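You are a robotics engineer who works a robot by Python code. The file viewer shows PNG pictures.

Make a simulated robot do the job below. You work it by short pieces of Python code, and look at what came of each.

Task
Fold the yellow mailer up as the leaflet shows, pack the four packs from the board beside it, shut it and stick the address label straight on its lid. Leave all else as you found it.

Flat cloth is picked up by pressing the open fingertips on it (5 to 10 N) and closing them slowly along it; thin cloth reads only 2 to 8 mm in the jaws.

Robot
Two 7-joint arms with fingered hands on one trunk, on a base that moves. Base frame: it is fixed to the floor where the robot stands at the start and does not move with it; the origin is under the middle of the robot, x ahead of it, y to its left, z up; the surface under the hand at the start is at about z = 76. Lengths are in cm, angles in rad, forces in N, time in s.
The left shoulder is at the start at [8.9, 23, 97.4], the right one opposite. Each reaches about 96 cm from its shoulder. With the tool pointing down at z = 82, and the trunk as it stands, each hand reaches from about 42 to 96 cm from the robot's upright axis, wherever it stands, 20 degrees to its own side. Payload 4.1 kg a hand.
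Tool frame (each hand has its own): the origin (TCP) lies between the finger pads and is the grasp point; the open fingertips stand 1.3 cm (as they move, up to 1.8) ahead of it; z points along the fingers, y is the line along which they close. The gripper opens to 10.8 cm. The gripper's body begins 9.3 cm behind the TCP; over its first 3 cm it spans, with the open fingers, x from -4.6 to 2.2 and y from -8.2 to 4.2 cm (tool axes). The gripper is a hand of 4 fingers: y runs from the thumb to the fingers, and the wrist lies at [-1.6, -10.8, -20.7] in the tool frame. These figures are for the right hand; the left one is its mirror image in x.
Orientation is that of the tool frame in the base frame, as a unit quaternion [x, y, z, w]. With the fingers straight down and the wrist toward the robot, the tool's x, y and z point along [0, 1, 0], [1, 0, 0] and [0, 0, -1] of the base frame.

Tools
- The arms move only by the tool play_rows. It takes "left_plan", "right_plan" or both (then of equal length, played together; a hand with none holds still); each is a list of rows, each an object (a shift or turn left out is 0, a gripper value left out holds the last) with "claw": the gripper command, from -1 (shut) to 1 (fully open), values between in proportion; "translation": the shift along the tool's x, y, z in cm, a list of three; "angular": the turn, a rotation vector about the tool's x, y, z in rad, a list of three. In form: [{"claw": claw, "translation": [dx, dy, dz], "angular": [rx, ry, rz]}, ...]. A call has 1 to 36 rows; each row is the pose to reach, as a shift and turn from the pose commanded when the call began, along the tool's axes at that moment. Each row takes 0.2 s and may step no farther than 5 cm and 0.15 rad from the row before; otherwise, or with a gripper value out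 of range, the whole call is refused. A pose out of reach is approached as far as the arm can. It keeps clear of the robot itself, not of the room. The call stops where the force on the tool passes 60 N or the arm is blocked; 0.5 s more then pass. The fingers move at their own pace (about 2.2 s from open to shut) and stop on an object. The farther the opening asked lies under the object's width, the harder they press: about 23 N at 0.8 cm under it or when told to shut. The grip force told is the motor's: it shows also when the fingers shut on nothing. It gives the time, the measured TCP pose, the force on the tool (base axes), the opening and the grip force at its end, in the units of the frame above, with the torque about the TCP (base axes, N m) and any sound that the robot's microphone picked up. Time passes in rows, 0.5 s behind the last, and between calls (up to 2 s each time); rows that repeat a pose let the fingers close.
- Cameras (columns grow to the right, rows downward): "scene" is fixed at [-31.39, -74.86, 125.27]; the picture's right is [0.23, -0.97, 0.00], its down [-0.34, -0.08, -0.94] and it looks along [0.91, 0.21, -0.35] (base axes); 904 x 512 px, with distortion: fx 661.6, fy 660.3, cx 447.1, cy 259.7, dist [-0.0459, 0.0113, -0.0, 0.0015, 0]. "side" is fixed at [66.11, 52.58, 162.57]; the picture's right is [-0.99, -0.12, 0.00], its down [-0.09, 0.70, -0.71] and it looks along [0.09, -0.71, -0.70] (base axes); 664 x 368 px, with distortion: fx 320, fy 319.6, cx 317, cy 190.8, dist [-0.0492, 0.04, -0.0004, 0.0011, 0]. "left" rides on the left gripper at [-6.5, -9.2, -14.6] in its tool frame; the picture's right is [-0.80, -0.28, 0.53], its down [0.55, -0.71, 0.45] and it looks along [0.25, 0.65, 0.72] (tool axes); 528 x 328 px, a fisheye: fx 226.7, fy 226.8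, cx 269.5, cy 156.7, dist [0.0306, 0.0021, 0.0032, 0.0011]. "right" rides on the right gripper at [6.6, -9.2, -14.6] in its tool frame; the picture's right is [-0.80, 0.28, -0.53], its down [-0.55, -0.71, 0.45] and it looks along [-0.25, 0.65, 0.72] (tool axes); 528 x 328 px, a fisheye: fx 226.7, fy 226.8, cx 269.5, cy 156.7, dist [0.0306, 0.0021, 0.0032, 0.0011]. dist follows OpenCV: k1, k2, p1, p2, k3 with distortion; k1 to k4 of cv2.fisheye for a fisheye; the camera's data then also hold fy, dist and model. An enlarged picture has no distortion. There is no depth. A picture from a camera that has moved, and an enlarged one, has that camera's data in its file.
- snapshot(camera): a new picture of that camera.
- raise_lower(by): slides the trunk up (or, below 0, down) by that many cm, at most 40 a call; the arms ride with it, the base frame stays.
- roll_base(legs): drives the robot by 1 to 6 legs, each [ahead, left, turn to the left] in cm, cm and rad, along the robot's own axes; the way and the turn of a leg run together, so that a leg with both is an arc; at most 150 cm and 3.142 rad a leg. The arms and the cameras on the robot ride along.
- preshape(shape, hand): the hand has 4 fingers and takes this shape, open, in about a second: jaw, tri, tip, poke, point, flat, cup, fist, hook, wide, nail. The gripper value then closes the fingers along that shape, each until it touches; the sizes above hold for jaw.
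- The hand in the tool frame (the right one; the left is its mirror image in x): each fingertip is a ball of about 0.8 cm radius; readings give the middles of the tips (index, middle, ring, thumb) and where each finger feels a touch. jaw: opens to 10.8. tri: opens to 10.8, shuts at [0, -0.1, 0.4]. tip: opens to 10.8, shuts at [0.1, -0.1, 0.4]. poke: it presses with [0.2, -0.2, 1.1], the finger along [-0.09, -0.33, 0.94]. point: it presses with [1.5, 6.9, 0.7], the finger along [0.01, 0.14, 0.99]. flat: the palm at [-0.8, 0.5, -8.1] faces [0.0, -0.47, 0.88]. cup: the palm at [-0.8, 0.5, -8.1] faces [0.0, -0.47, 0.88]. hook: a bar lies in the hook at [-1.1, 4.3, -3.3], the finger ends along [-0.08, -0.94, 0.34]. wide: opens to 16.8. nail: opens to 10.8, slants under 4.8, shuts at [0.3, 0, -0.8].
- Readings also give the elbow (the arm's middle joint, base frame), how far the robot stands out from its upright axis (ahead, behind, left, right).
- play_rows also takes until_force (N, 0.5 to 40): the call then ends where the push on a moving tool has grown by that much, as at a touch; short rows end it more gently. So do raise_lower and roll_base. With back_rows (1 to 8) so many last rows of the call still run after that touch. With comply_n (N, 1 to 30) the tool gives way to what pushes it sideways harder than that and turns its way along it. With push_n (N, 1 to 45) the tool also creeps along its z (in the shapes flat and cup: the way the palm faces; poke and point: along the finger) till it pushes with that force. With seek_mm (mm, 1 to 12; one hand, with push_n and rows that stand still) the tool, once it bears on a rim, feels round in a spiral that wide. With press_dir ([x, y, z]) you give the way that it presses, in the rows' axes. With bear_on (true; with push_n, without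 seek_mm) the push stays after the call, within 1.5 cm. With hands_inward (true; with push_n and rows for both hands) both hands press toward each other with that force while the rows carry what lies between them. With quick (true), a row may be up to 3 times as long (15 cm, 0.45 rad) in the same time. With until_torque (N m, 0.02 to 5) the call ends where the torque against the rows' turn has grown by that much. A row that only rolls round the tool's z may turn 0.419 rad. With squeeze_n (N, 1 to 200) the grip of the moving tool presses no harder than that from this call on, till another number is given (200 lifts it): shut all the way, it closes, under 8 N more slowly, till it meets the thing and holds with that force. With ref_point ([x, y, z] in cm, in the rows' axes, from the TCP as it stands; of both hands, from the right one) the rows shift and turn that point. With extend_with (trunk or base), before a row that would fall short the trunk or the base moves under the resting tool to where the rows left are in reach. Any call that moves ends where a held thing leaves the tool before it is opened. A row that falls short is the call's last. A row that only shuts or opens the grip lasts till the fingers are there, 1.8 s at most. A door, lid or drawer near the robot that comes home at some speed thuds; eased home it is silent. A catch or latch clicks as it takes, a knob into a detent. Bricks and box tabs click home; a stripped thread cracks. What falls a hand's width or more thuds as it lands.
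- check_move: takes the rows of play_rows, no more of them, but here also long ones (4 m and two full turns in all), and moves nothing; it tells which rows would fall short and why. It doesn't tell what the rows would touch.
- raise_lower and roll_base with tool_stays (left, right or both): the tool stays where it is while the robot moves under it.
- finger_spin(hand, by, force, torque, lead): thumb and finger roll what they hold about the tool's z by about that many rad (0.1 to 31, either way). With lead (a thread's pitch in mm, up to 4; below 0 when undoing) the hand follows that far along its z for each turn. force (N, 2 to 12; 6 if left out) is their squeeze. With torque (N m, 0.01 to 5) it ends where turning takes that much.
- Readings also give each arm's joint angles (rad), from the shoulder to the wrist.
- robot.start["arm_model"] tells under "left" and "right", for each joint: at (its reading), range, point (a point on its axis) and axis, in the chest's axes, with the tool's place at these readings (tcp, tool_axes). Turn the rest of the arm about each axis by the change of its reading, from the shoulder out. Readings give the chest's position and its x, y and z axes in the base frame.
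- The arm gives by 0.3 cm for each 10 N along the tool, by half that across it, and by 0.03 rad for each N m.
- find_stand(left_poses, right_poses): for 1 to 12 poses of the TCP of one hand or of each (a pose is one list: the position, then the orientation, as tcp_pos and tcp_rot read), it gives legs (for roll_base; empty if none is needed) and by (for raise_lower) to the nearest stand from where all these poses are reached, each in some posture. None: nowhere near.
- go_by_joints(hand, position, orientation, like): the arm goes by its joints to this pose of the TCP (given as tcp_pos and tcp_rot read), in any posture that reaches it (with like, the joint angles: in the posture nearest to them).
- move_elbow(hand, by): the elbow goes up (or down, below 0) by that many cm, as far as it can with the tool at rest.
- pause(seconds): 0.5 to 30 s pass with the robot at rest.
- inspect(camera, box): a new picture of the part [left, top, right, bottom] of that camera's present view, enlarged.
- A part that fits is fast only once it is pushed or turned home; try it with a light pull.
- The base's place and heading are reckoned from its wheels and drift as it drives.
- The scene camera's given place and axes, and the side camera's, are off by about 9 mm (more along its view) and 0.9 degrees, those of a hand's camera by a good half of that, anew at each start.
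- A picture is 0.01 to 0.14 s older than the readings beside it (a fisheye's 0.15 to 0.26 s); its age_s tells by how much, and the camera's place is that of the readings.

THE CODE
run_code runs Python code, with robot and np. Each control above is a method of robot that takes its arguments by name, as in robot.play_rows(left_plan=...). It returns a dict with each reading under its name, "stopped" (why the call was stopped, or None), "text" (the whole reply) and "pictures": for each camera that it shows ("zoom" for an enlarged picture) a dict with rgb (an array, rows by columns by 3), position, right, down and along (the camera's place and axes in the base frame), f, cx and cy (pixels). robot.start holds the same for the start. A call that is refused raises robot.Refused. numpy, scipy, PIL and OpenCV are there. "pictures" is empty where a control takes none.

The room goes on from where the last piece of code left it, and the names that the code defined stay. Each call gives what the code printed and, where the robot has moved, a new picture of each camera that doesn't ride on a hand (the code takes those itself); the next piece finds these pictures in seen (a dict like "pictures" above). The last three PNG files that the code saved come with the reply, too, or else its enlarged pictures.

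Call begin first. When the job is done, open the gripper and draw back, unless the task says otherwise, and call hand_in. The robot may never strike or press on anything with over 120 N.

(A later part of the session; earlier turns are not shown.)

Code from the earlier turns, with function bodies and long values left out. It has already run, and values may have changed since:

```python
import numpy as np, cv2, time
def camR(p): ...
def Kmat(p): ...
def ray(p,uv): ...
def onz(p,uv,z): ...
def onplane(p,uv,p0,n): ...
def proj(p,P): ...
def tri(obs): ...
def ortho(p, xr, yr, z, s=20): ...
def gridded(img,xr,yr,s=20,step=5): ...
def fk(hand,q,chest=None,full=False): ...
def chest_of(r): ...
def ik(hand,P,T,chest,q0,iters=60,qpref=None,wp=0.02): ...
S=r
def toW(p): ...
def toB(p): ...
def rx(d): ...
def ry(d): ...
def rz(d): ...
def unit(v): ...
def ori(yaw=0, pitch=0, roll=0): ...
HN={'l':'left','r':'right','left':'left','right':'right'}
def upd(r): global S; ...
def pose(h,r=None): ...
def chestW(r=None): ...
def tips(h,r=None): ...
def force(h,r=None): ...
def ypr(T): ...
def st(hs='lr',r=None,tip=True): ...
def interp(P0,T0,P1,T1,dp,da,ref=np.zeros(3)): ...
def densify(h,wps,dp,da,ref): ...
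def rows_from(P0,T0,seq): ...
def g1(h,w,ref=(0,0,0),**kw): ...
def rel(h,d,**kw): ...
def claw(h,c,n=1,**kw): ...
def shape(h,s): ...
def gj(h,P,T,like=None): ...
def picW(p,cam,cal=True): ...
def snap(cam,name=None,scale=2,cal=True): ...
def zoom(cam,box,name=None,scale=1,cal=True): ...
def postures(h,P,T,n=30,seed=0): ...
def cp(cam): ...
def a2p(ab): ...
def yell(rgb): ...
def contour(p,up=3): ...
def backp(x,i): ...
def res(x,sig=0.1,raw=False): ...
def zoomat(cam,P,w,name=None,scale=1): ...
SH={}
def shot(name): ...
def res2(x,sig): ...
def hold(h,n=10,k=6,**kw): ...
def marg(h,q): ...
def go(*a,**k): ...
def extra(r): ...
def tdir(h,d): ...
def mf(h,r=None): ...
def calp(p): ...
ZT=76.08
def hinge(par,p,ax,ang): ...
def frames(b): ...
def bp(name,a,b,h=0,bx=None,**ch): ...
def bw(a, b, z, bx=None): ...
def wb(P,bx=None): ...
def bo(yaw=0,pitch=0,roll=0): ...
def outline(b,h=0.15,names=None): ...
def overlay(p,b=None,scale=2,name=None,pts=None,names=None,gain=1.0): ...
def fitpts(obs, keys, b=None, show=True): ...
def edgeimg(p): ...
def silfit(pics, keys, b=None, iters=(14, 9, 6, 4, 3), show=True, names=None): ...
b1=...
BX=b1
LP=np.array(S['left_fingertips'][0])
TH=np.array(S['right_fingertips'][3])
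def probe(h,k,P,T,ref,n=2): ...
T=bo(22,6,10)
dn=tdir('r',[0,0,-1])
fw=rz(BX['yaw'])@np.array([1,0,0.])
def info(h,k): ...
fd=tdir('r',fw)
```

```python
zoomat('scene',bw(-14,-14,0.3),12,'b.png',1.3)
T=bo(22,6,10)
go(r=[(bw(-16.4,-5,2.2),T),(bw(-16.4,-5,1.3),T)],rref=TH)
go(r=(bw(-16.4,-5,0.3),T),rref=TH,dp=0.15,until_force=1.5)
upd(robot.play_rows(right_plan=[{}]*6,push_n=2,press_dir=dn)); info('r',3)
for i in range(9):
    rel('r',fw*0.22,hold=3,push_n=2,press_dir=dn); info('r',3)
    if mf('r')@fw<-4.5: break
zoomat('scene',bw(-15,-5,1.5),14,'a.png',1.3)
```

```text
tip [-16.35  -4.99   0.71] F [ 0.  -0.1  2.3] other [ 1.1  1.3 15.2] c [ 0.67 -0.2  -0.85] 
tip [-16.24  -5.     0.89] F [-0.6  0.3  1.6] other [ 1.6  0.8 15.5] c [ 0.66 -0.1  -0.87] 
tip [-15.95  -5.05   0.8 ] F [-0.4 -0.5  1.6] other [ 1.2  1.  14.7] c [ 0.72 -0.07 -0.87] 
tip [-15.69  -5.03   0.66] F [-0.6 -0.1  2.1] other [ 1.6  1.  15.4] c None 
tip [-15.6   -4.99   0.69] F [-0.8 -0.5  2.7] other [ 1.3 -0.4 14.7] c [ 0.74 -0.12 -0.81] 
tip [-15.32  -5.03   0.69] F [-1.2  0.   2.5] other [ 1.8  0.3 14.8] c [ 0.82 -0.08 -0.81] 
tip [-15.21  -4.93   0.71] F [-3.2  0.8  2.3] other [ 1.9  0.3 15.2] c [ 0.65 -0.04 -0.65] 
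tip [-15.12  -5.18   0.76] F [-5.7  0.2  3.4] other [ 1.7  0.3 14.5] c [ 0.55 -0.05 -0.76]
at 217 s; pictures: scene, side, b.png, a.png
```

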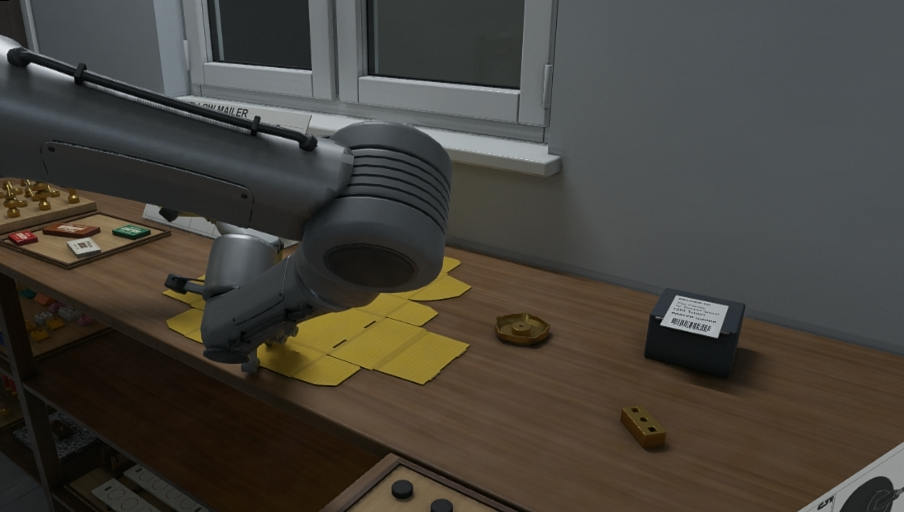

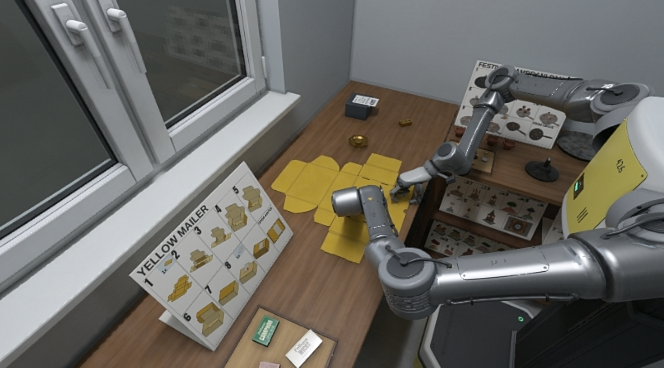

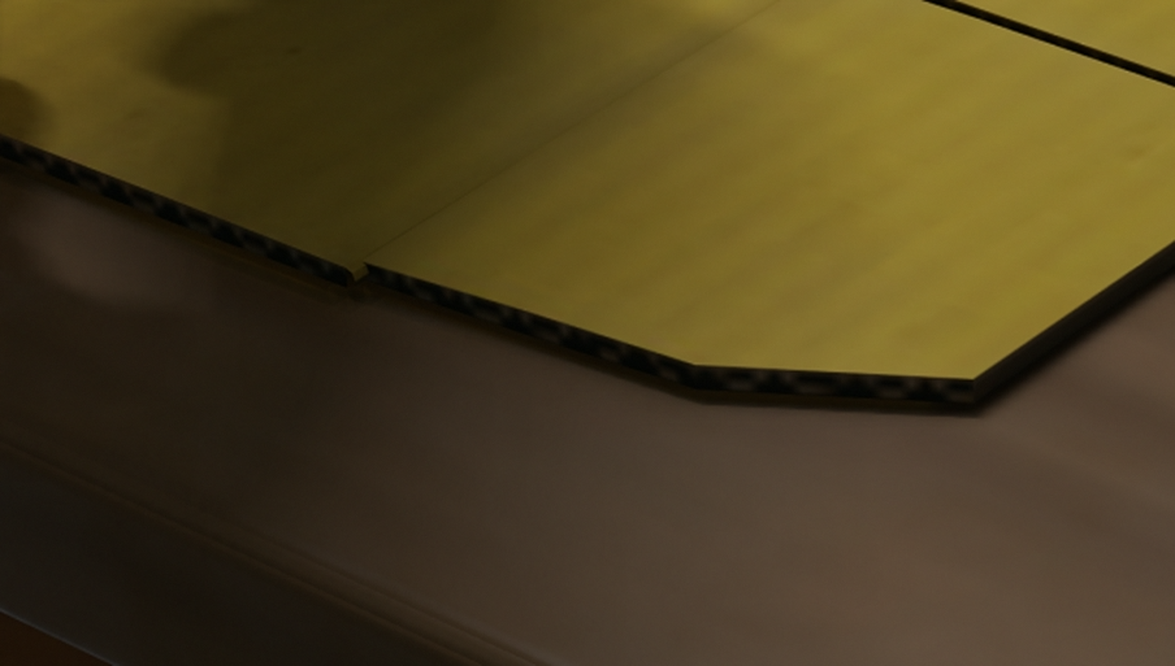

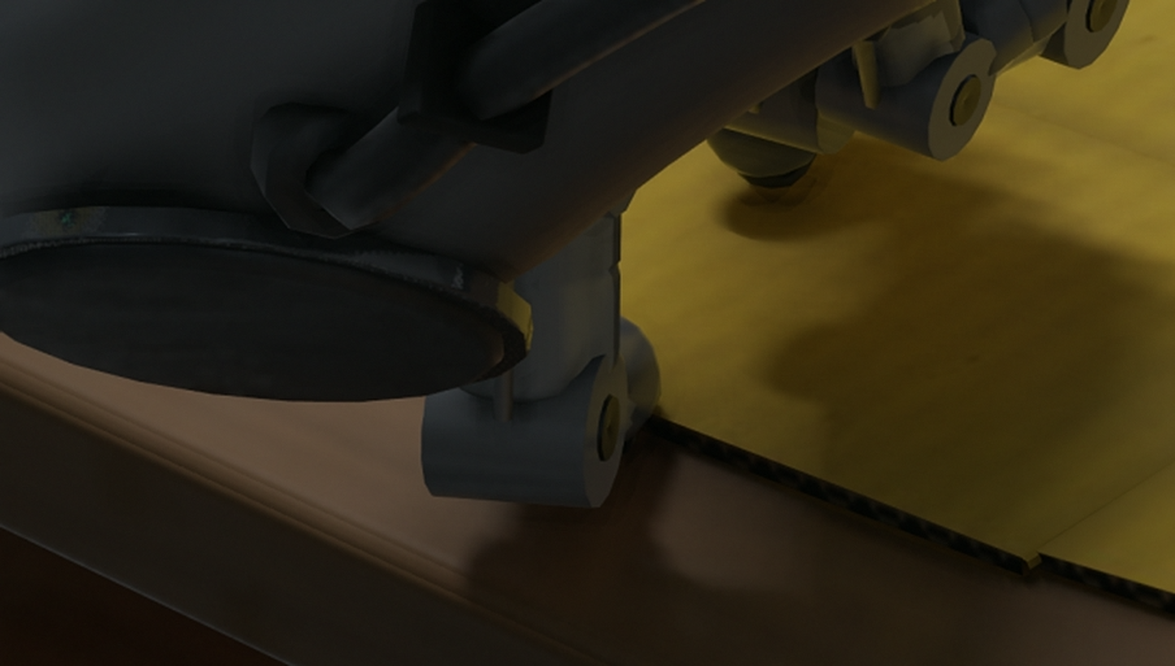

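```python
hold('l',24,8,press_dir=tdir('l',[0,0,-1])); st('l')
fd=tdir('r',fw)
for i in range(6):
    rel('r',np.array([0,0,0.3])+fw*0.02*(i+1),dp=0.1,hold=2,push_n=6,press_dir=fd); info('r',3)
    if mf('r')@fw>-3: break
zoomat('scene',bw(-15,-5,1.5),14,'a.png',1.3); 
```

```text
l P [65.92  2.98 76.4 ] ypr [-77.2   3.3  -0.1] F [ 0.7  3.9 24.1] w 0.03 gf 0.0 point q [ 1.07  0.64 -1.34  1.49  1.53 -0.65 -0.44] elb [ 42.  38. 108.]
   tips [[65.93, -3.92, 76.85], [66.72, 4.31, 82.5], [68.22, 4.91, 83.16], [65.53, -0.47, 79.47]]
   >> None ['left_mean force: [2.15, 2.94, 21.65]', 'left_touch: [[-1.85, 7.21, 0.45], -, -, -]', 'right_mean force: [-6.75, 1.1, 1.11]', 'right_touch: [-, -, -, [-0.44, -2.39, -0.21]]']
tip [-15.24  -5.05   1.02] F [-6.4 -2.9 -0.9] other [ 1.3  3.7 24.5] c [ 0.54  0.13 -0.62] 
tip [-15.12  -5.03   1.41] F [-5.7 -2.7 -0.6] other [ 0.8  3.4 24.6] c [ 0.61  0.28 -0.67] 
tip [-15.08  -5.06   1.62] F [-5.9 -0.6 -1.3] other [ 1.3  3.6 24.2] c [ 0.58  0.04 -0.69] 
tip [-14.98  -5.03   1.84] F [-5.9 -2.1 -1.2] other [ 0.8  3.5 24.8] c [ 0.61 -0.   -0.63] 
tip [-14.93  -5.1    2.21] F [-6.  -1.3 -1.4] other [ 0.9  2.8 24.8] c [ 0.58 -0.03 -0.73] 
tip [-14.94  -4.94   2.51] F [-6.3 -2.  -1.2] other [ 0.5  3.4 24.9] c [ 0.58 -0.07 -0.69]
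at 228 s; pictures: scene, side, a.png
```

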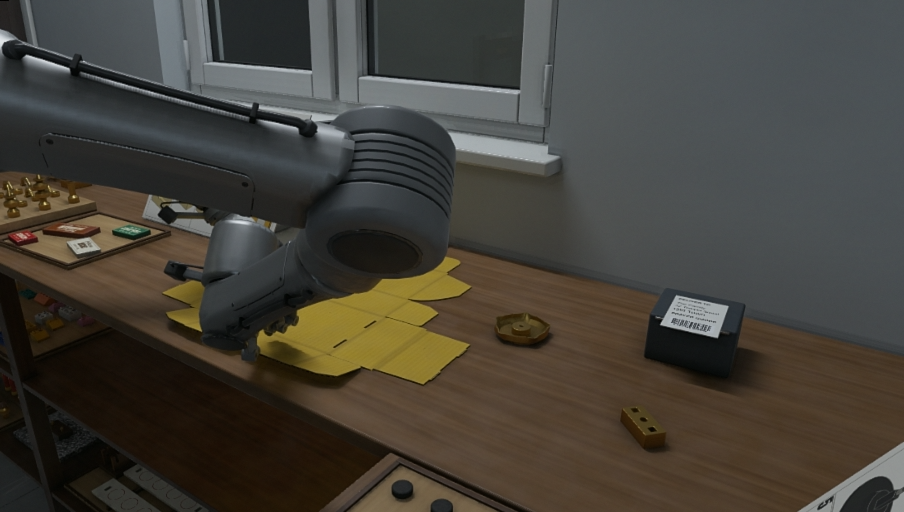

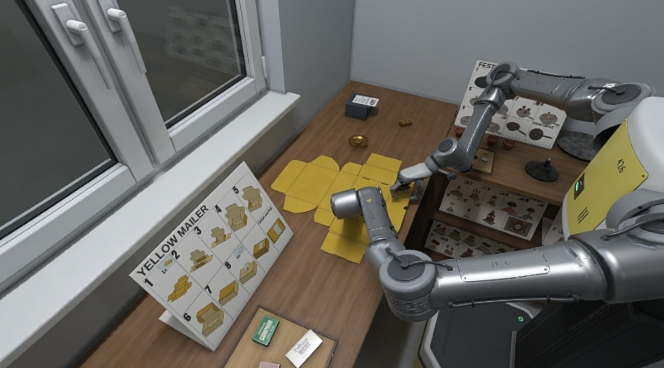

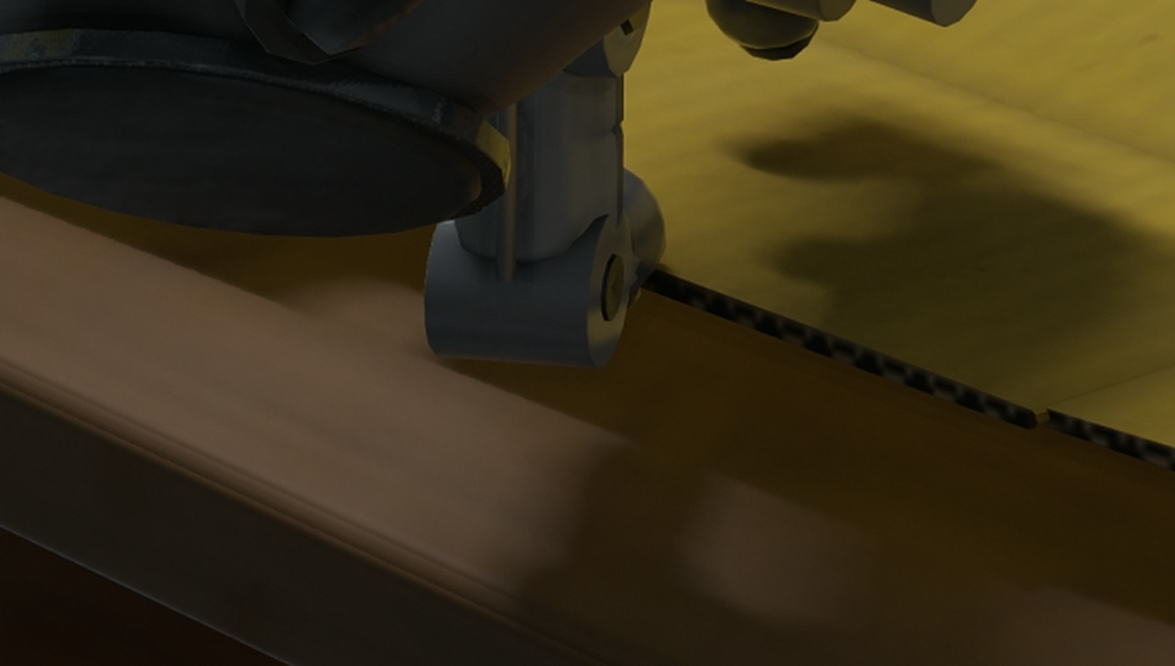

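```python
th=12.5
for i in range(5):
    t2=th+5; d=bp('F',-14.87,0,F=t2)-bp('F',-14.87,0,F=th); th=t2
    al=unit(bp('F',-7.12,0,F=th)-bp('F',-14.87,0,F=th))
    rel('r',d,dp=0.2,hold=2,push_n=5,press_dir=tdir('r',al)); info('r',3)
    F=-mf('r'); n=frames({**BX,'F':th})['F'][0][:,2]; print('   th',th,'perp',round(F@n,2),'along',round(F@al,2))
    if F@al<2: break
p3=zoom('scene',[140,230,490,420]); b1=silfit([p3],['u','v','yaw','F'],{**BX,'F':th}); overlay(p3,b1,1.3,'a.png')
rel('r',-3*fw+np.array([0,0,-0.5]),dp=0.5); upd(robot.pause(seconds=1))
p3=zoom('scene',[140,230,490,420]); b1=silfit([p3],['u','v','yaw','F'],{**b1,'F':th-12}); overlay(p3,b1,1.3,'b.png');
```

```text
tip [-14.64  -5.07   3.08] F [-6.  -1.7 -1.8] other [ 0.2  3.5 24.5] c [ 0.63  0.   -0.84] 
   th 17.5 perp 3.51 along 5.28
tip [-14.43  -5.06   3.84] F [-5.4 -1.3 -1.6] other [ 1.3  2.1 23.6] c [ 0.79 -0.01 -0.75] 
   th 22.5 perp 3.53 along 4.45
tip [-14.08  -5.07   4.31] F [-5.5 -0.2 -1.2] other [ 1.7  2.4 24.2] c [ 0.55 -0.07 -0.78] 
   th 27.5 perp 3.64 along 4.35
tip [-13.74  -5.     4.97] F [-6.5 -2.   0. ] other [ 1.1  2.8 24. ] c [ 0.66 -0.04 -0.65] 
   th 32.5 perp 3.51 along 5.52
tip [-13.27  -4.97   5.44] F [-6.1 -1.8  0.4] other [ 0.9  2.5 24.4] c [ 0.68 -0.08 -0.59] 
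   th 37.5 perp 3.47 along 5.12
{'u': 65.7, 'v': -8.2, 'yaw': 2.72, 'F': 37.41} n 291 med 0.042
{'u': 65.4, 'v': -8.4, 'yaw': 3.36, 'F': 15.71} n 172 med 0.044
at 238 s; pictures: scene, side, a.png, b.png
```

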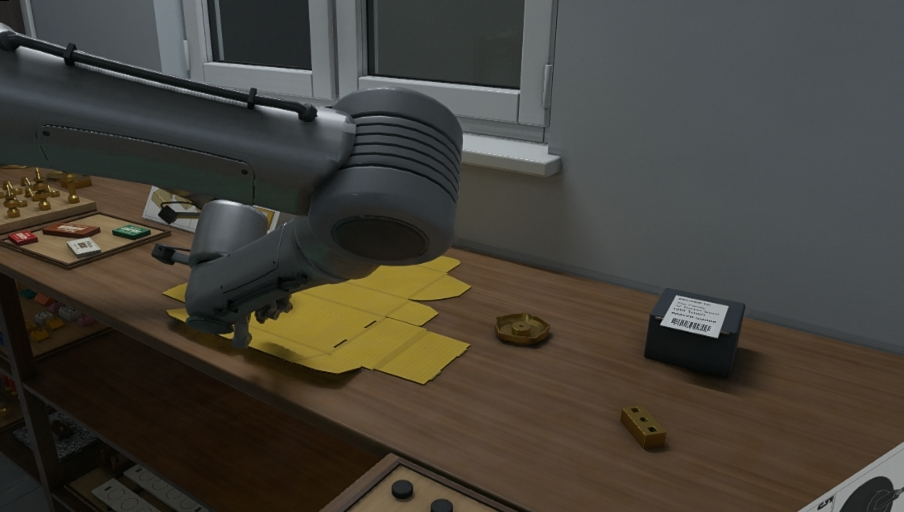

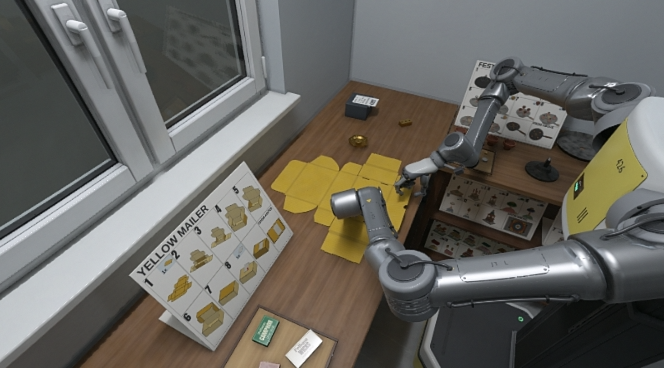

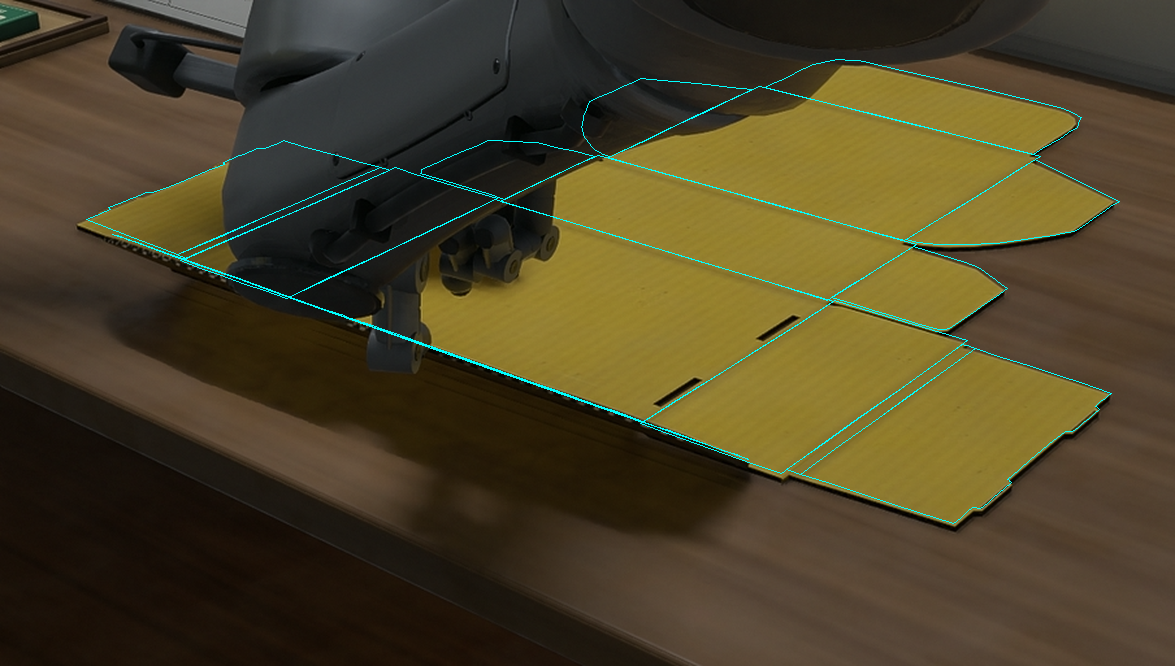

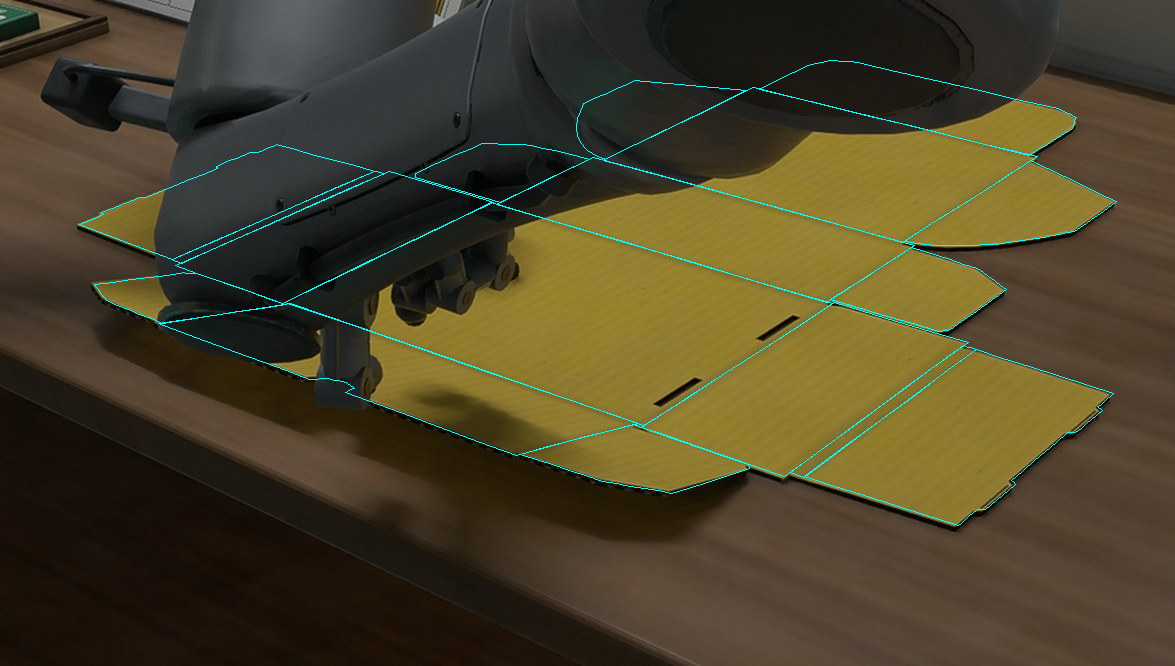

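```python
BX.update(u=65.3,v=-8.4,yaw=3.0,F=15.7)
rel('r',[-0.5,0,1.5]); claw('r',0); upd(robot.pause(seconds=0.5)); TH=np.array(S['right_fingertips'][3])
T=bo(20,16,6)
go(r=[(bw(-16.6,-5,5),T),(bw(-16.6,-5,1.25),T)],rref=TH,dp=1); st('r')
go(r=(bw(-14.5,-5,1.25),T),rref=TH,dp=0.4); info('r',3)
for ths in ([20,30,40],[50,60,70],[80,90],[100,110]):
    go(r=[(bp('F',-14.0,-5,-0.95,F=t),bo(20,16-t*0.1,6)) for t in ths],rref=TH,dp=0.5,hold=2); info('r',3)
    n=frames({**BX,'F':ths[-1]})['F'][0][:,2]; print('  ',ths[-1],'perp',round(-mf('r')@n,2))
snap('right','a.png'); snap('left','b.png')
go(r=[(bp('F',-14.0,-5,-0.95,F=t),bo(20,6,6)) for t in (100,90,80,72)]+[(bw(-13,-8,13),bo(20,5,0)),(bw(-8,-24,16),bo(35,0,0))],rref=TH,dp=1.5)
p1=snap('right');p3=zoom('scene',[140,230,490,420]);p4=zoom('side',[265,145,425,270])
b1=silfit([p1,p3,p4],['u','v','yaw','F'],{**BX,'F':88}); overlay(p1,b1,2,'c.png');
```

```text
r P [ 52.04 -12.62  77.95] ypr [22.7 15.7  6. ] F [ 1.2 -0.3  0.7] w 5.34 gf 0.0 nail q [ 0.82  1.03 -1.68  2.1  -0.34 -0.84  1.84] elb [ 31. -52. 108.]
   tips [[55.09, -11.48, 79.4], [51.03, -14.66, 82.5], [51.01, -16.51, 83.22], [48.83, -14.1, 77.5]]
   >> None ['left_touch: [[-1.76, 7.23, 0.48], -, -, -]']
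tip [-14.54  -5.4    1.16] F [ 0.2 -0.3 -0.5] other [ 0.5  3.4 25.2] c [-0.25 -0.17  1.08] 
tip [-12.83  -5.23   3.82] F [-1.  -0.1 -4.1] other [ 0.6  2.8 24.4] c [0.42 0.08 0.51] 
   40 perp 3.77
tip [-10.35  -4.95   6.27] F [-2.8 -0.7 -2.7] other [ 0.7  2.4 24.5] c [ 0.52 -0.08  0.26] 
   70 perp 3.55
tip [-7.8  -4.83  7.18] F [-3.  -0.5 -1.8] other [ 0.4  2.8 24.2] c [ 0.66  0.02 -0.02] 
   90 perp 3.03
tip [-5.73 -5.01  7.11] F [-3.5 -0.2 -0.1] other [ 1.   1.7 24.6] c [ 0.51 -0.34 -0.91] 
   110 perp 3.31
{'u': 65.35, 'v': -8.28, 'yaw': 3.57, 'F': 81.14} n 634 med 0.079
at 257 s; pictures: scene, side, a.png, b.png, c.png
```

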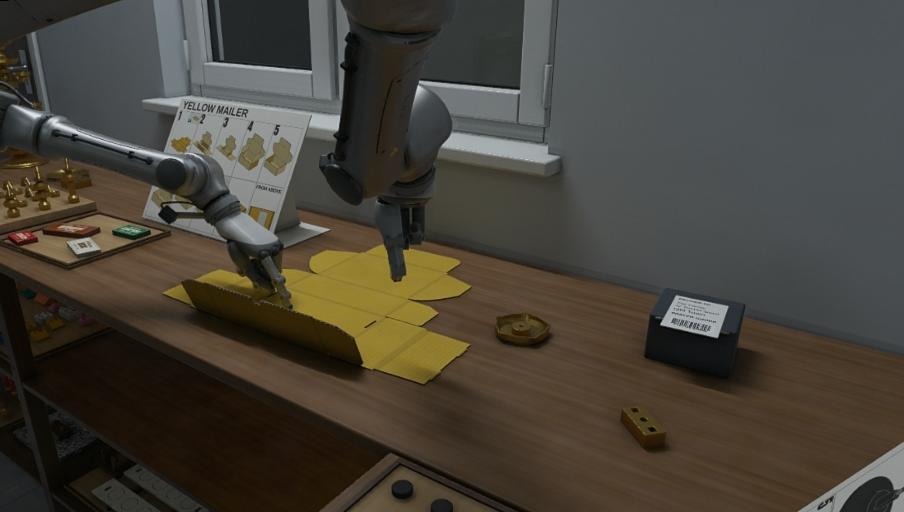

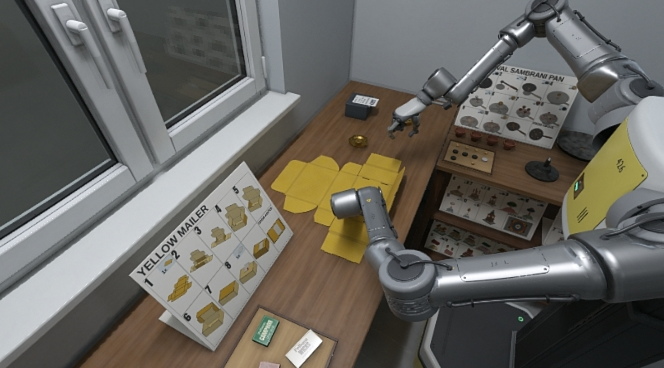

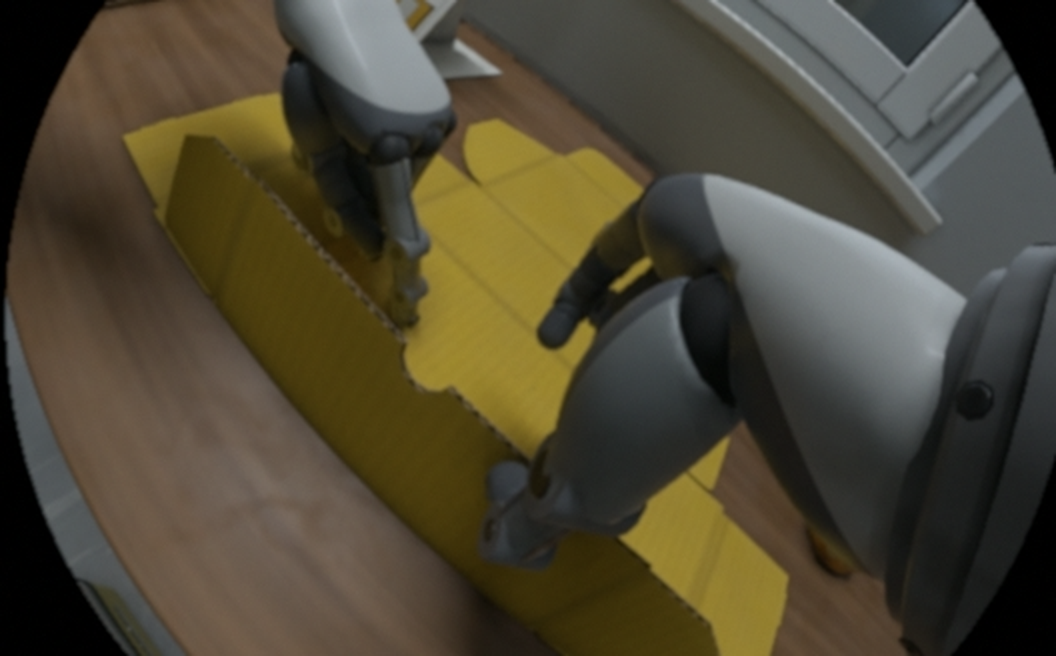

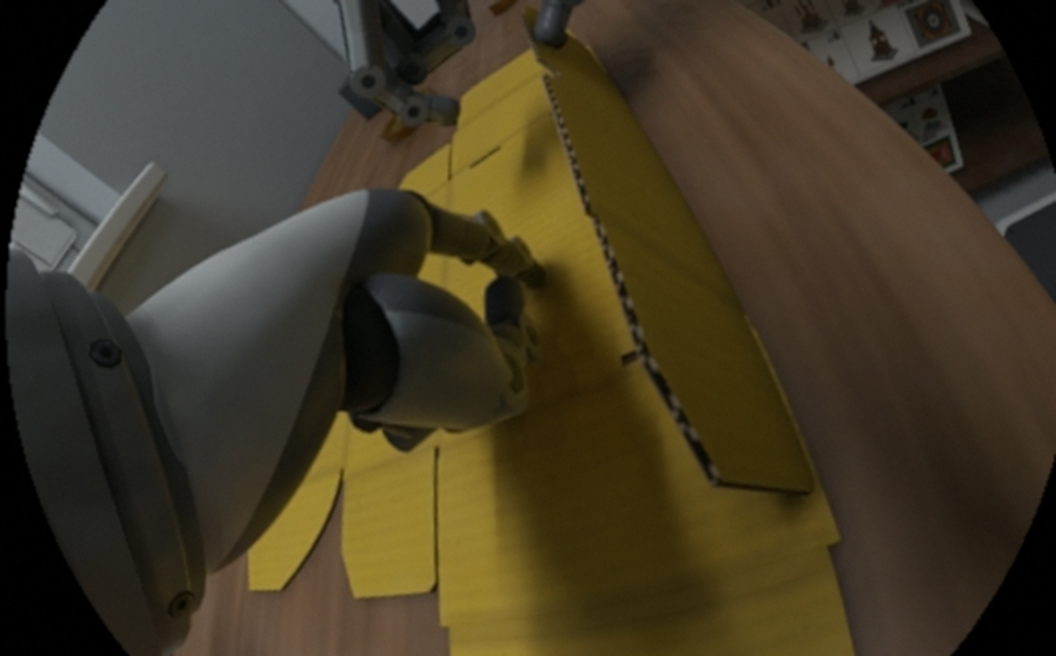

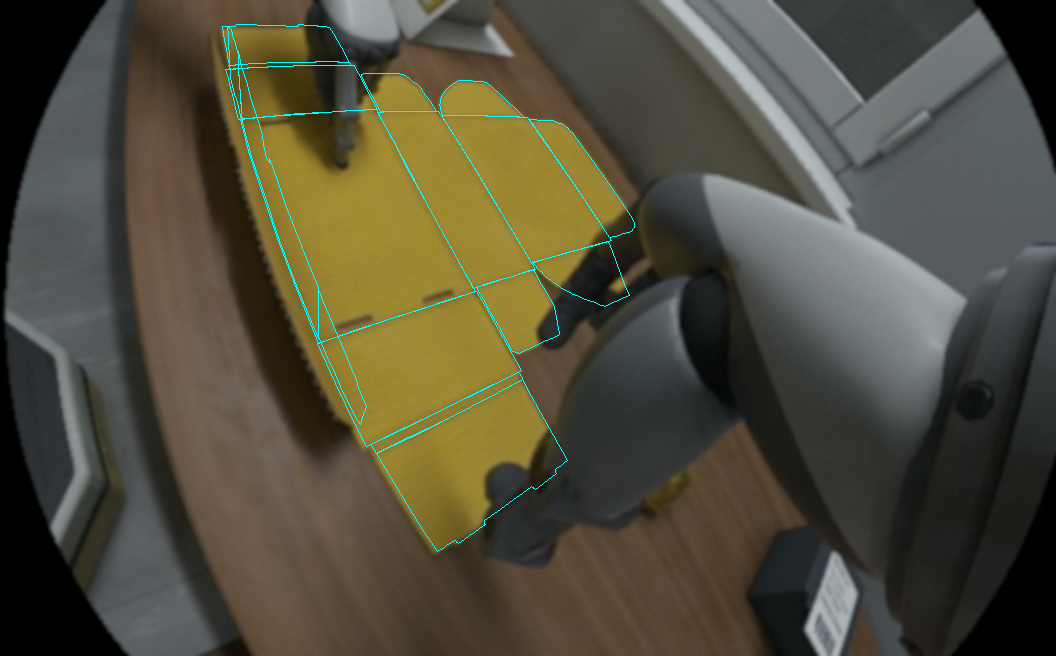

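```python
p2=snap('left')
for f0 in (60,68,75):
    b1=silfit([p1,p2,p3],['u','v','yaw','F'],{**b1,'F':f0})
b1=silfit([p1,p2,p3],['u','v','yaw','F'],{**b1,'F':68})
overlay(p3,b1,1.4,'a.png');overlay(p2,b1,2,'b.png');
```

```text
{'u': 65.3, 'v': -8.39, 'yaw': 3.59, 'F': 68.03} n 605 med 0.094
{'u': 65.3, 'v': -8.39, 'yaw': 3.58, 'F': 68.04} n 605 med 0.095
{'u': 65.29, 'v': -8.39, 'yaw': 3.57, 'F': 68.06} n 605 med 0.095
{'u': 65.3, 'v': -8.38, 'yaw': 3.59, 'F': 68.04} n 606 med 0.094
at 257 s; pictures: a.png, b.png
```

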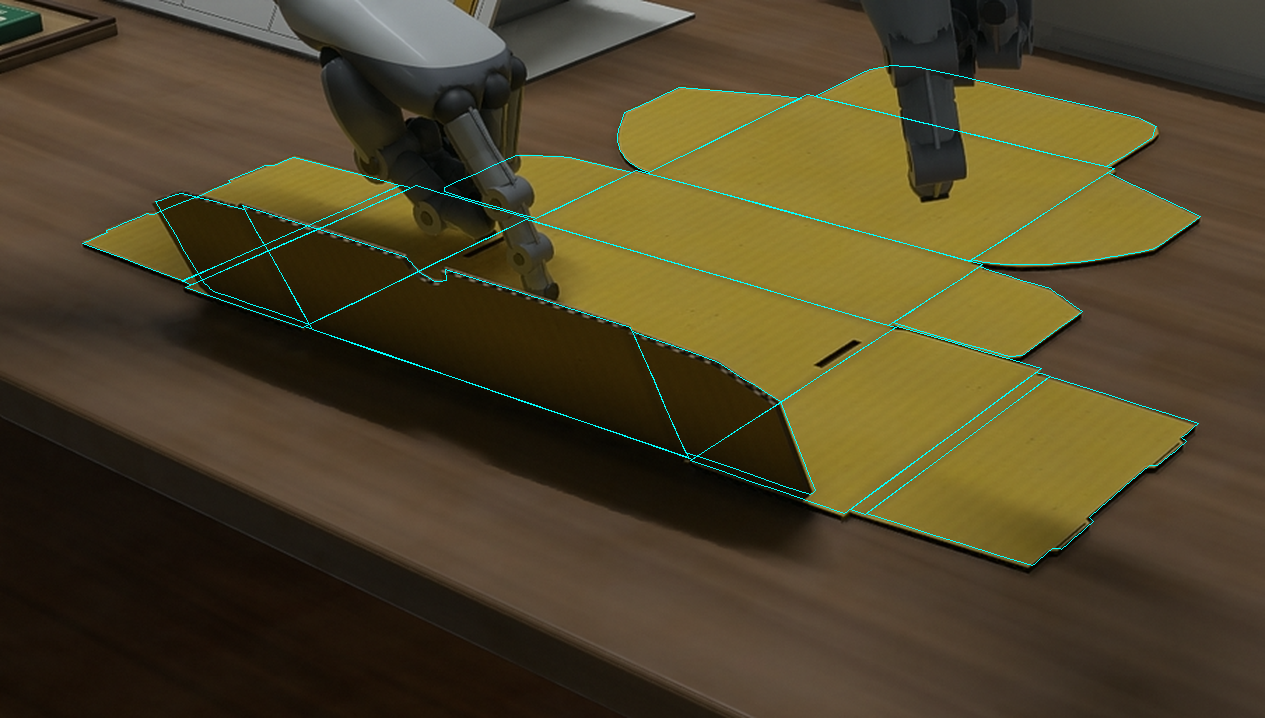

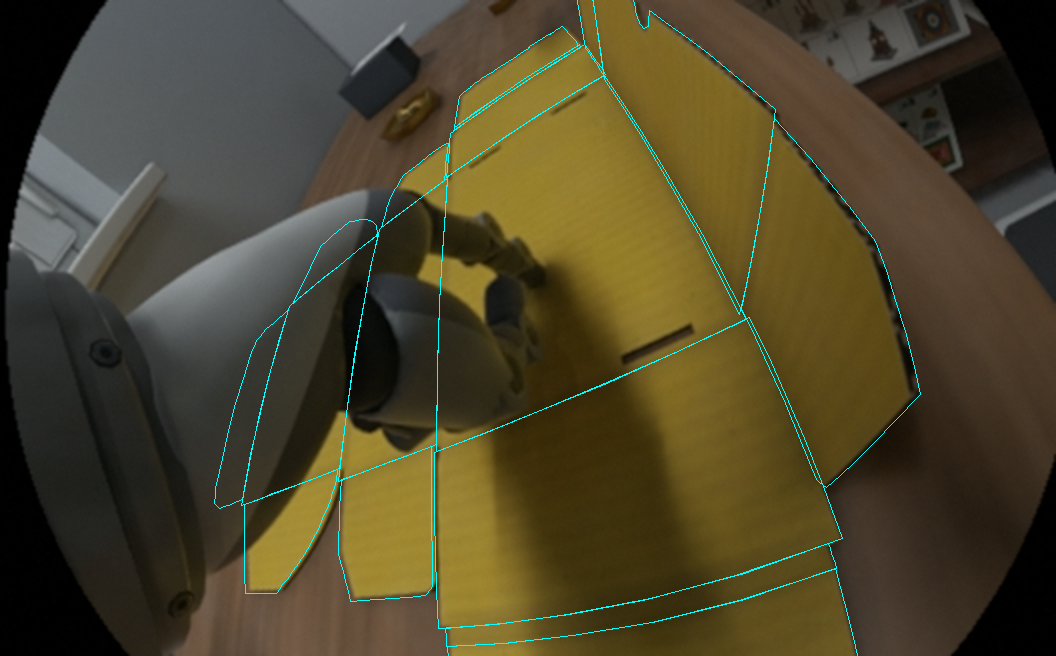

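```python
BX=b1
def place_hold(h,P,T,ref,n=20,up=2.5):
    g1(h,(np.array(P)+[0,0,up],T),ref,dp=2)
    g1(h,(np.array(P)+[0,0,-0.8],T),ref,dp=0.4,until_force=2)
    hold(h,n,10,press_dir=tdir(h,[0,0,-1])); print('hold',wb(tips(h)[0]),force(h).round(1))
rel('l',[0,0,2.5])
place_hold('l',bw(4.3,4.5,1.0),bo(-85,0),LP,20)
T=bo(18,5,6)
go(r=[(bw(-13,-10,13),T),(bp('F',-13.6,-5,-1.6,F=66)+[-0.5,0,2],T),(bp('F',-13.6,-5,-1.3,F=66),T)],rref=TH,dp=2)
go(r=[(bp('F',-13.6,-5,-1.05,F=t),T) for t in (75,90,100,110,120,128,135)],rref=TH,dp=0.6,hold=4); info('r',3)
p2=snap('left');p1=snap('right');p3=zoom('scene',[140,230,490,420])
overlay(p2,{**BX,'F':135},2,'a.png')
go(r=[(bp('F',-13.6,-5,-1.05,F=t),T) for t in (120,105,90,78)]+[(bw(-12,-8,13),bo(20,5,0)),(bw(-8,-24,16),bo(35,0,0))],rref=TH,dp=1.5)
p1=snap('right');p2=snap('left');p3=zoom('scene',[140,200,490,420])
for f0 in (78,86,94): b1=silfit([p1,p2,p3],['u','v','yaw','F'],{**BX,'F':f0})
overlay(p3,b1,1.4,'b.png');overlay(p1,b1,2,'c.png');
```

```text
hold [4.36 4.34 0.93] [-0.6  5.1 20.1]
tip [-3.25 -5.02  5.61] F [-4.1 -1.1  2.8] other [ 0.2  1.6 19.5] c [ 0.54 -0.38 -0.87] 
{'u': 65.21, 'v': -8.29, 'yaw': 4.15, 'F': 73.17} n 777 med 0.077
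{'u': 65.23, 'v': -8.3, 'yaw': 4.26, 'F': 94.29} n 715 med 0.082
{'u': 65.23, 'v': -8.29, 'yaw': 4.27, 'F': 94.28} n 712 med 0.081
at 277 s; pictures: scene, side, a.png, b.png, c.png
```

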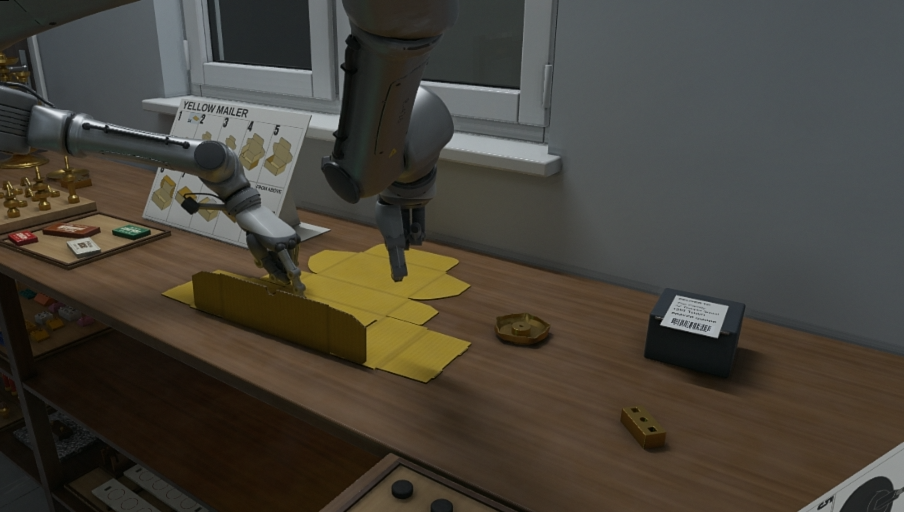

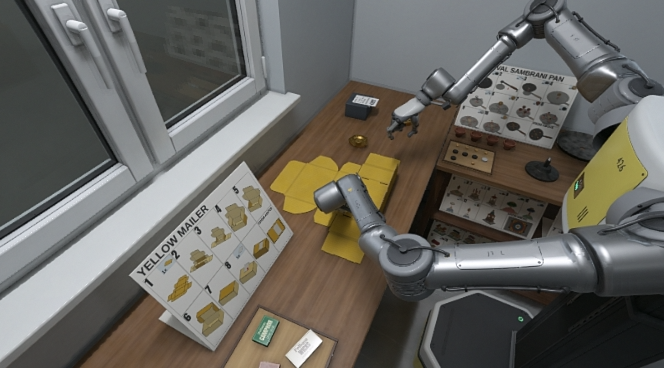

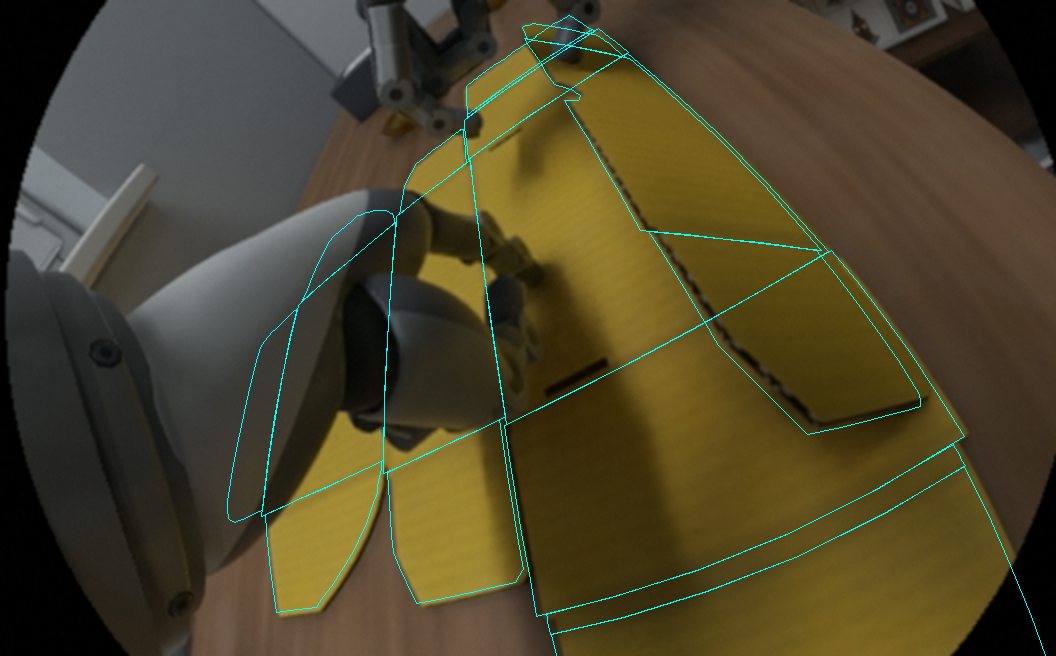

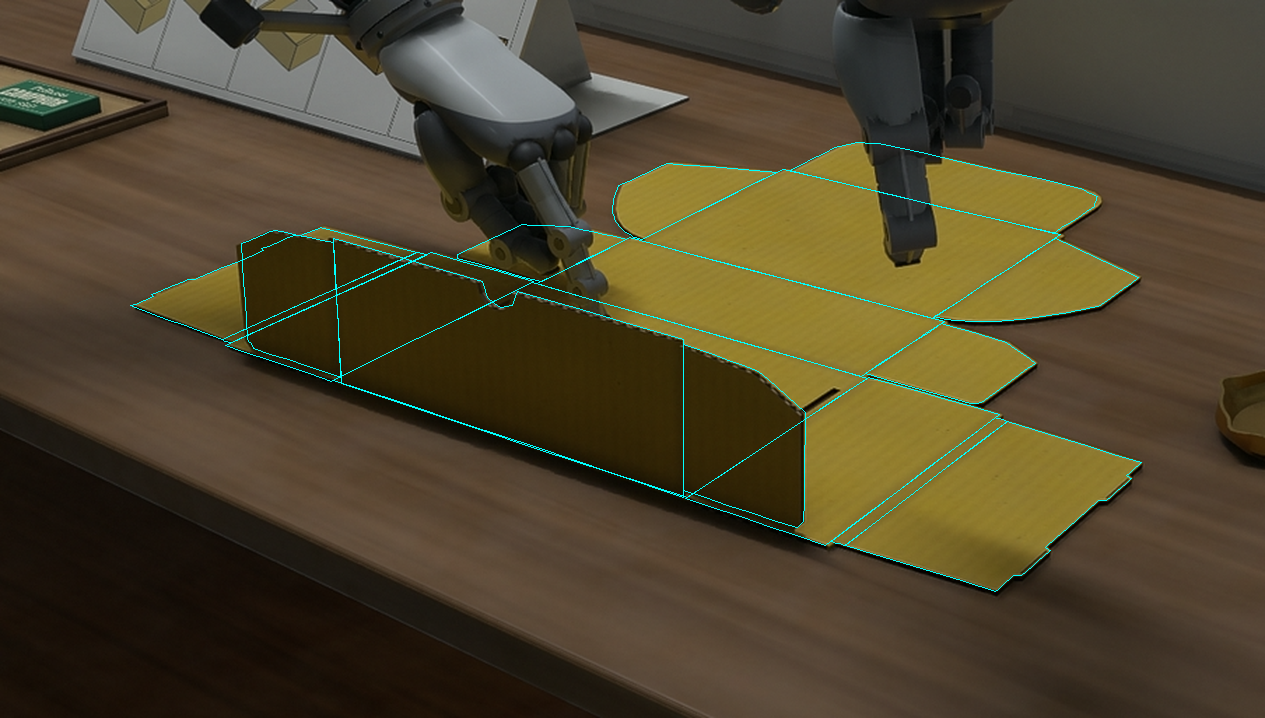

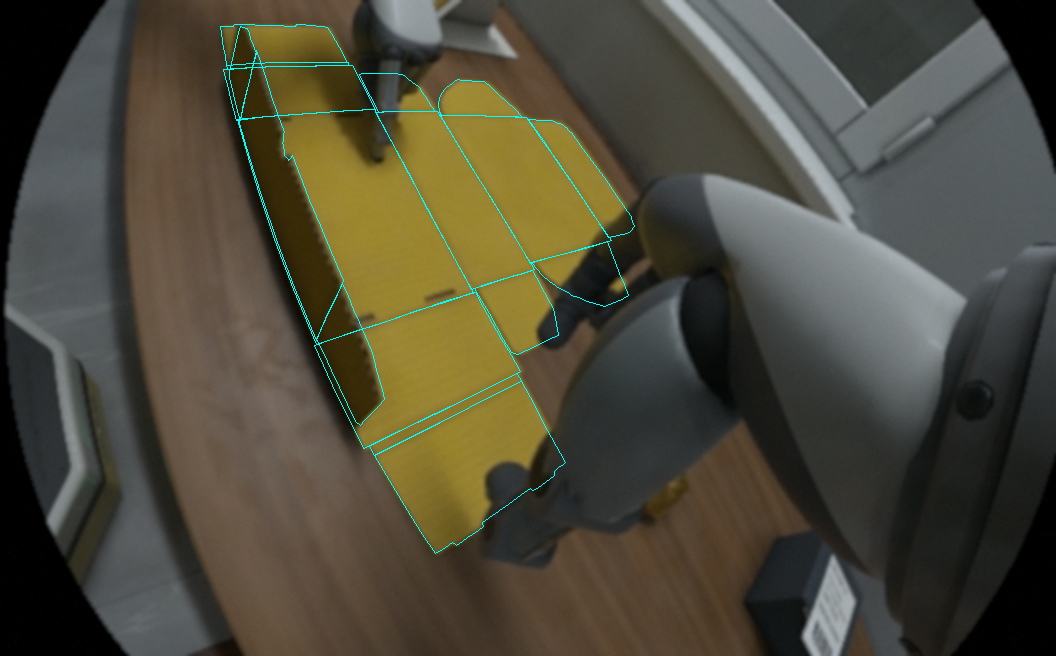

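```python
BX=b1
names=['nail1','nail0','nail-0.25','nail-0.6','nail-1','poke','point','flat','hook']
px={'nail1':dict(i=[(403,195),(450,303),(473,360)],t=[(233,160),(207,275),(193,349)],m=[(420,308),(343,311)]),
'nail0':dict(i=[(1053,195),(1113,297),(1100,354)],t=[(885,160),(860,275),(847,351)],m=[(1068,308),(992,308)]),
'nail-0.25':dict(i=[(1703,195),(1760,298),(1738,353)],t=[(1535,160),(1515,275),(1505,353)],m=[(1718,308),(1642,308)]),
'nail-0.6':dict(i=[(403,708),(446,818),(417,871)],t=[(238,673),(229,793),(229,871)],m=[(418,821),(341,822)]),
'nail-1':dict(i=[(1053,708),(1073,825),(1038,876)],t=[(890,673),(899,793),(912,873)],m=[(1068,821),(988,819)]),
'poke':dict(i=[(1703,708),(1674,825),(1662,883)],t=[(1535,673),(1504,787),(1576,845)],m=[(1724,821),(1648,825)]),
'point':dict(i=[(403,1221),(464,1325),(491,1385)],t=[(240,1190),(279,1307),(358,1350)],m=[(415,1325),(335,1325)]),
'flat':dict(i=[(1053,1221),(1148,1294),(1199,1337)],t=[(900,1185),(980,1280),(1053,1333)],m=[(1170,1275),(1215,1325)]),
'hook':dict(i=[(1703,1221),(1789,1304),(1787,1365)],t=[(1548,1185),(1626,1282),(1692,1341)],m=[(1808,1290),(1790,1350)])}
for k,n in enumerate(names):
    s=SH[n];P,T=s['pose'];off=np.array([650*(k%3)-130,513*(k//3)])
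    out={}
    for f,xs in (('i',-1.8),('t',-1.6),('m',0.3)):
        X=onplane(s['pic'],np.array(px[n][f])-off,P+T[:,0]*xs,T[:,0]); out[f]=((X-P)@T)[:,1:].round(1).tolist()
    print(n,out)
s=SH['nail1'];P,T=s['pose']
print('palm outline',((onplane(s['pic'],np.array([(140,105),(215,42),(330,95),(405,140),(425,180),(340,170),(250,125),(160,135)])+[130,0],P,T[:,0])-P)@T)[:,1:].round(1).tolist())
# window sill, dish, leaflet
ps=snap('scene');pd_=snap('side')
print('sill',tri([(ps,(547,163)),(pd_,(299,95))]))
print('leaflet top right',tri([(ps,(312,113)),(pd_,(243,161))]),'bottom right',tri([(ps,(268,252)),(pd_,(294,233))]))
print('dish',tri([(ps,(522,327)),(pd_,(358,140))]),'block',tri([(ps,(643,425)),(pd_,(405,122))]))
print('wall',onz(ps,[(400,229),(800,322)],ZT))
```

```text
nail1 {'i': [[3.4, -9.1], [5.0, -4.5], [5.7, -2.0]], 't': [[-3.1, -10.6], [-4.6, -5.9], [-5.4, -2.8]], 'm': [[3.6, -3.6], [0.4, -3.6]]}
nail0 {'i': [[3.4, -9.1], [5.5, -4.7], [4.8, -2.3]], 't': [[-3.0, -10.6], [-4.4, -5.9], [-5.3, -2.7]], 'm': [[3.5, -3.7], [0.4, -3.7]]}
nail-0.25 {'i': [[3.4, -9.1], [5.4, -4.7], [4.3, -2.4]], 't': [[-3.0, -10.6], [-4.2, -5.9], [-5.0, -2.6]], 'm': [[3.5, -3.7], [0.4, -3.7]]}
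nail-0.6 {'i': [[3.4, -9.1], [4.8, -4.4], [3.5, -2.2]], 't': [[-2.9, -10.6], [-3.7, -5.7], [-4.0, -2.3]], 'm': [[3.5, -3.7], [0.3, -3.7]]}
nail-1 {'i': [[3.4, -9.1], [3.9, -4.2], [2.3, -2.0]], 't': [[-2.8, -10.6], [-2.9, -5.6], [-2.7, -2.2]], 'm': [[3.5, -3.7], [0.2, -3.8]]}
poke {'i': [[3.4, -9.1], [1.9, -4.2], [1.3, -1.7]], 't': [[-3.0, -10.6], [-4.7, -5.9], [-2.1, -3.4]], 'm': [[3.7, -3.6], [0.6, -3.5]]}
point {'i': [[3.4, -9.1], [5.5, -4.7], [6.5, -2.0]], 't': [[-2.8, -10.4], [-1.8, -5.6], [1.2, -3.6]], 'm': [[3.4, -4.0], [0.1, -4.1]]}
flat {'i': [[3.4, -9.1], [7.0, -5.9], [8.9, -4.0]], 't': [[-2.4, -10.6], [0.3, -6.7], [3.0, -4.3]], 'm': [[7.8, -6.1], [9.5, -3.9]]}
hook {'i': [[3.4, -9.1], [6.6, -5.5], [6.4, -2.9]], 't': [[-2.5, -10.6], [0.2, -6.6], [2.6, -4.0]], 'm': [[7.3, -5.5], [6.4, -2.8]]}
palm outline [[-6.7, -12.5], [-3.6, -15.0], [0.7, -12.8], [3.5, -10.9], [4.2, -9.2], [0.8, -9.7], [-2.6, -11.6], [-6.1, -11.3]]
sill (array([105.72, -30.63,  97.72]), [0.10107736841127539, 0.10107736841128478])
leaflet top right (array([ 96.07,  18.65, 102.7 ]), [0.20719246413366413, 0.20719246413364997]) bottom right (array([80.77, 17.85, 76.89]), [0.18705755451296763, 0.18705755451297837])
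dish (array([ 81.44, -39.84,  77.42]), [0.13432854670745978, 0.13432854670747976]) block (array([ 67.03, -64.13,  77.45]), [0.12370637237007684, 0.12370637237008136])
wall [[110.2    6.86  76.08]
 [112.26 -75.79  76.08]]
at 277 s; pictures: none, as the robot has not moved
```

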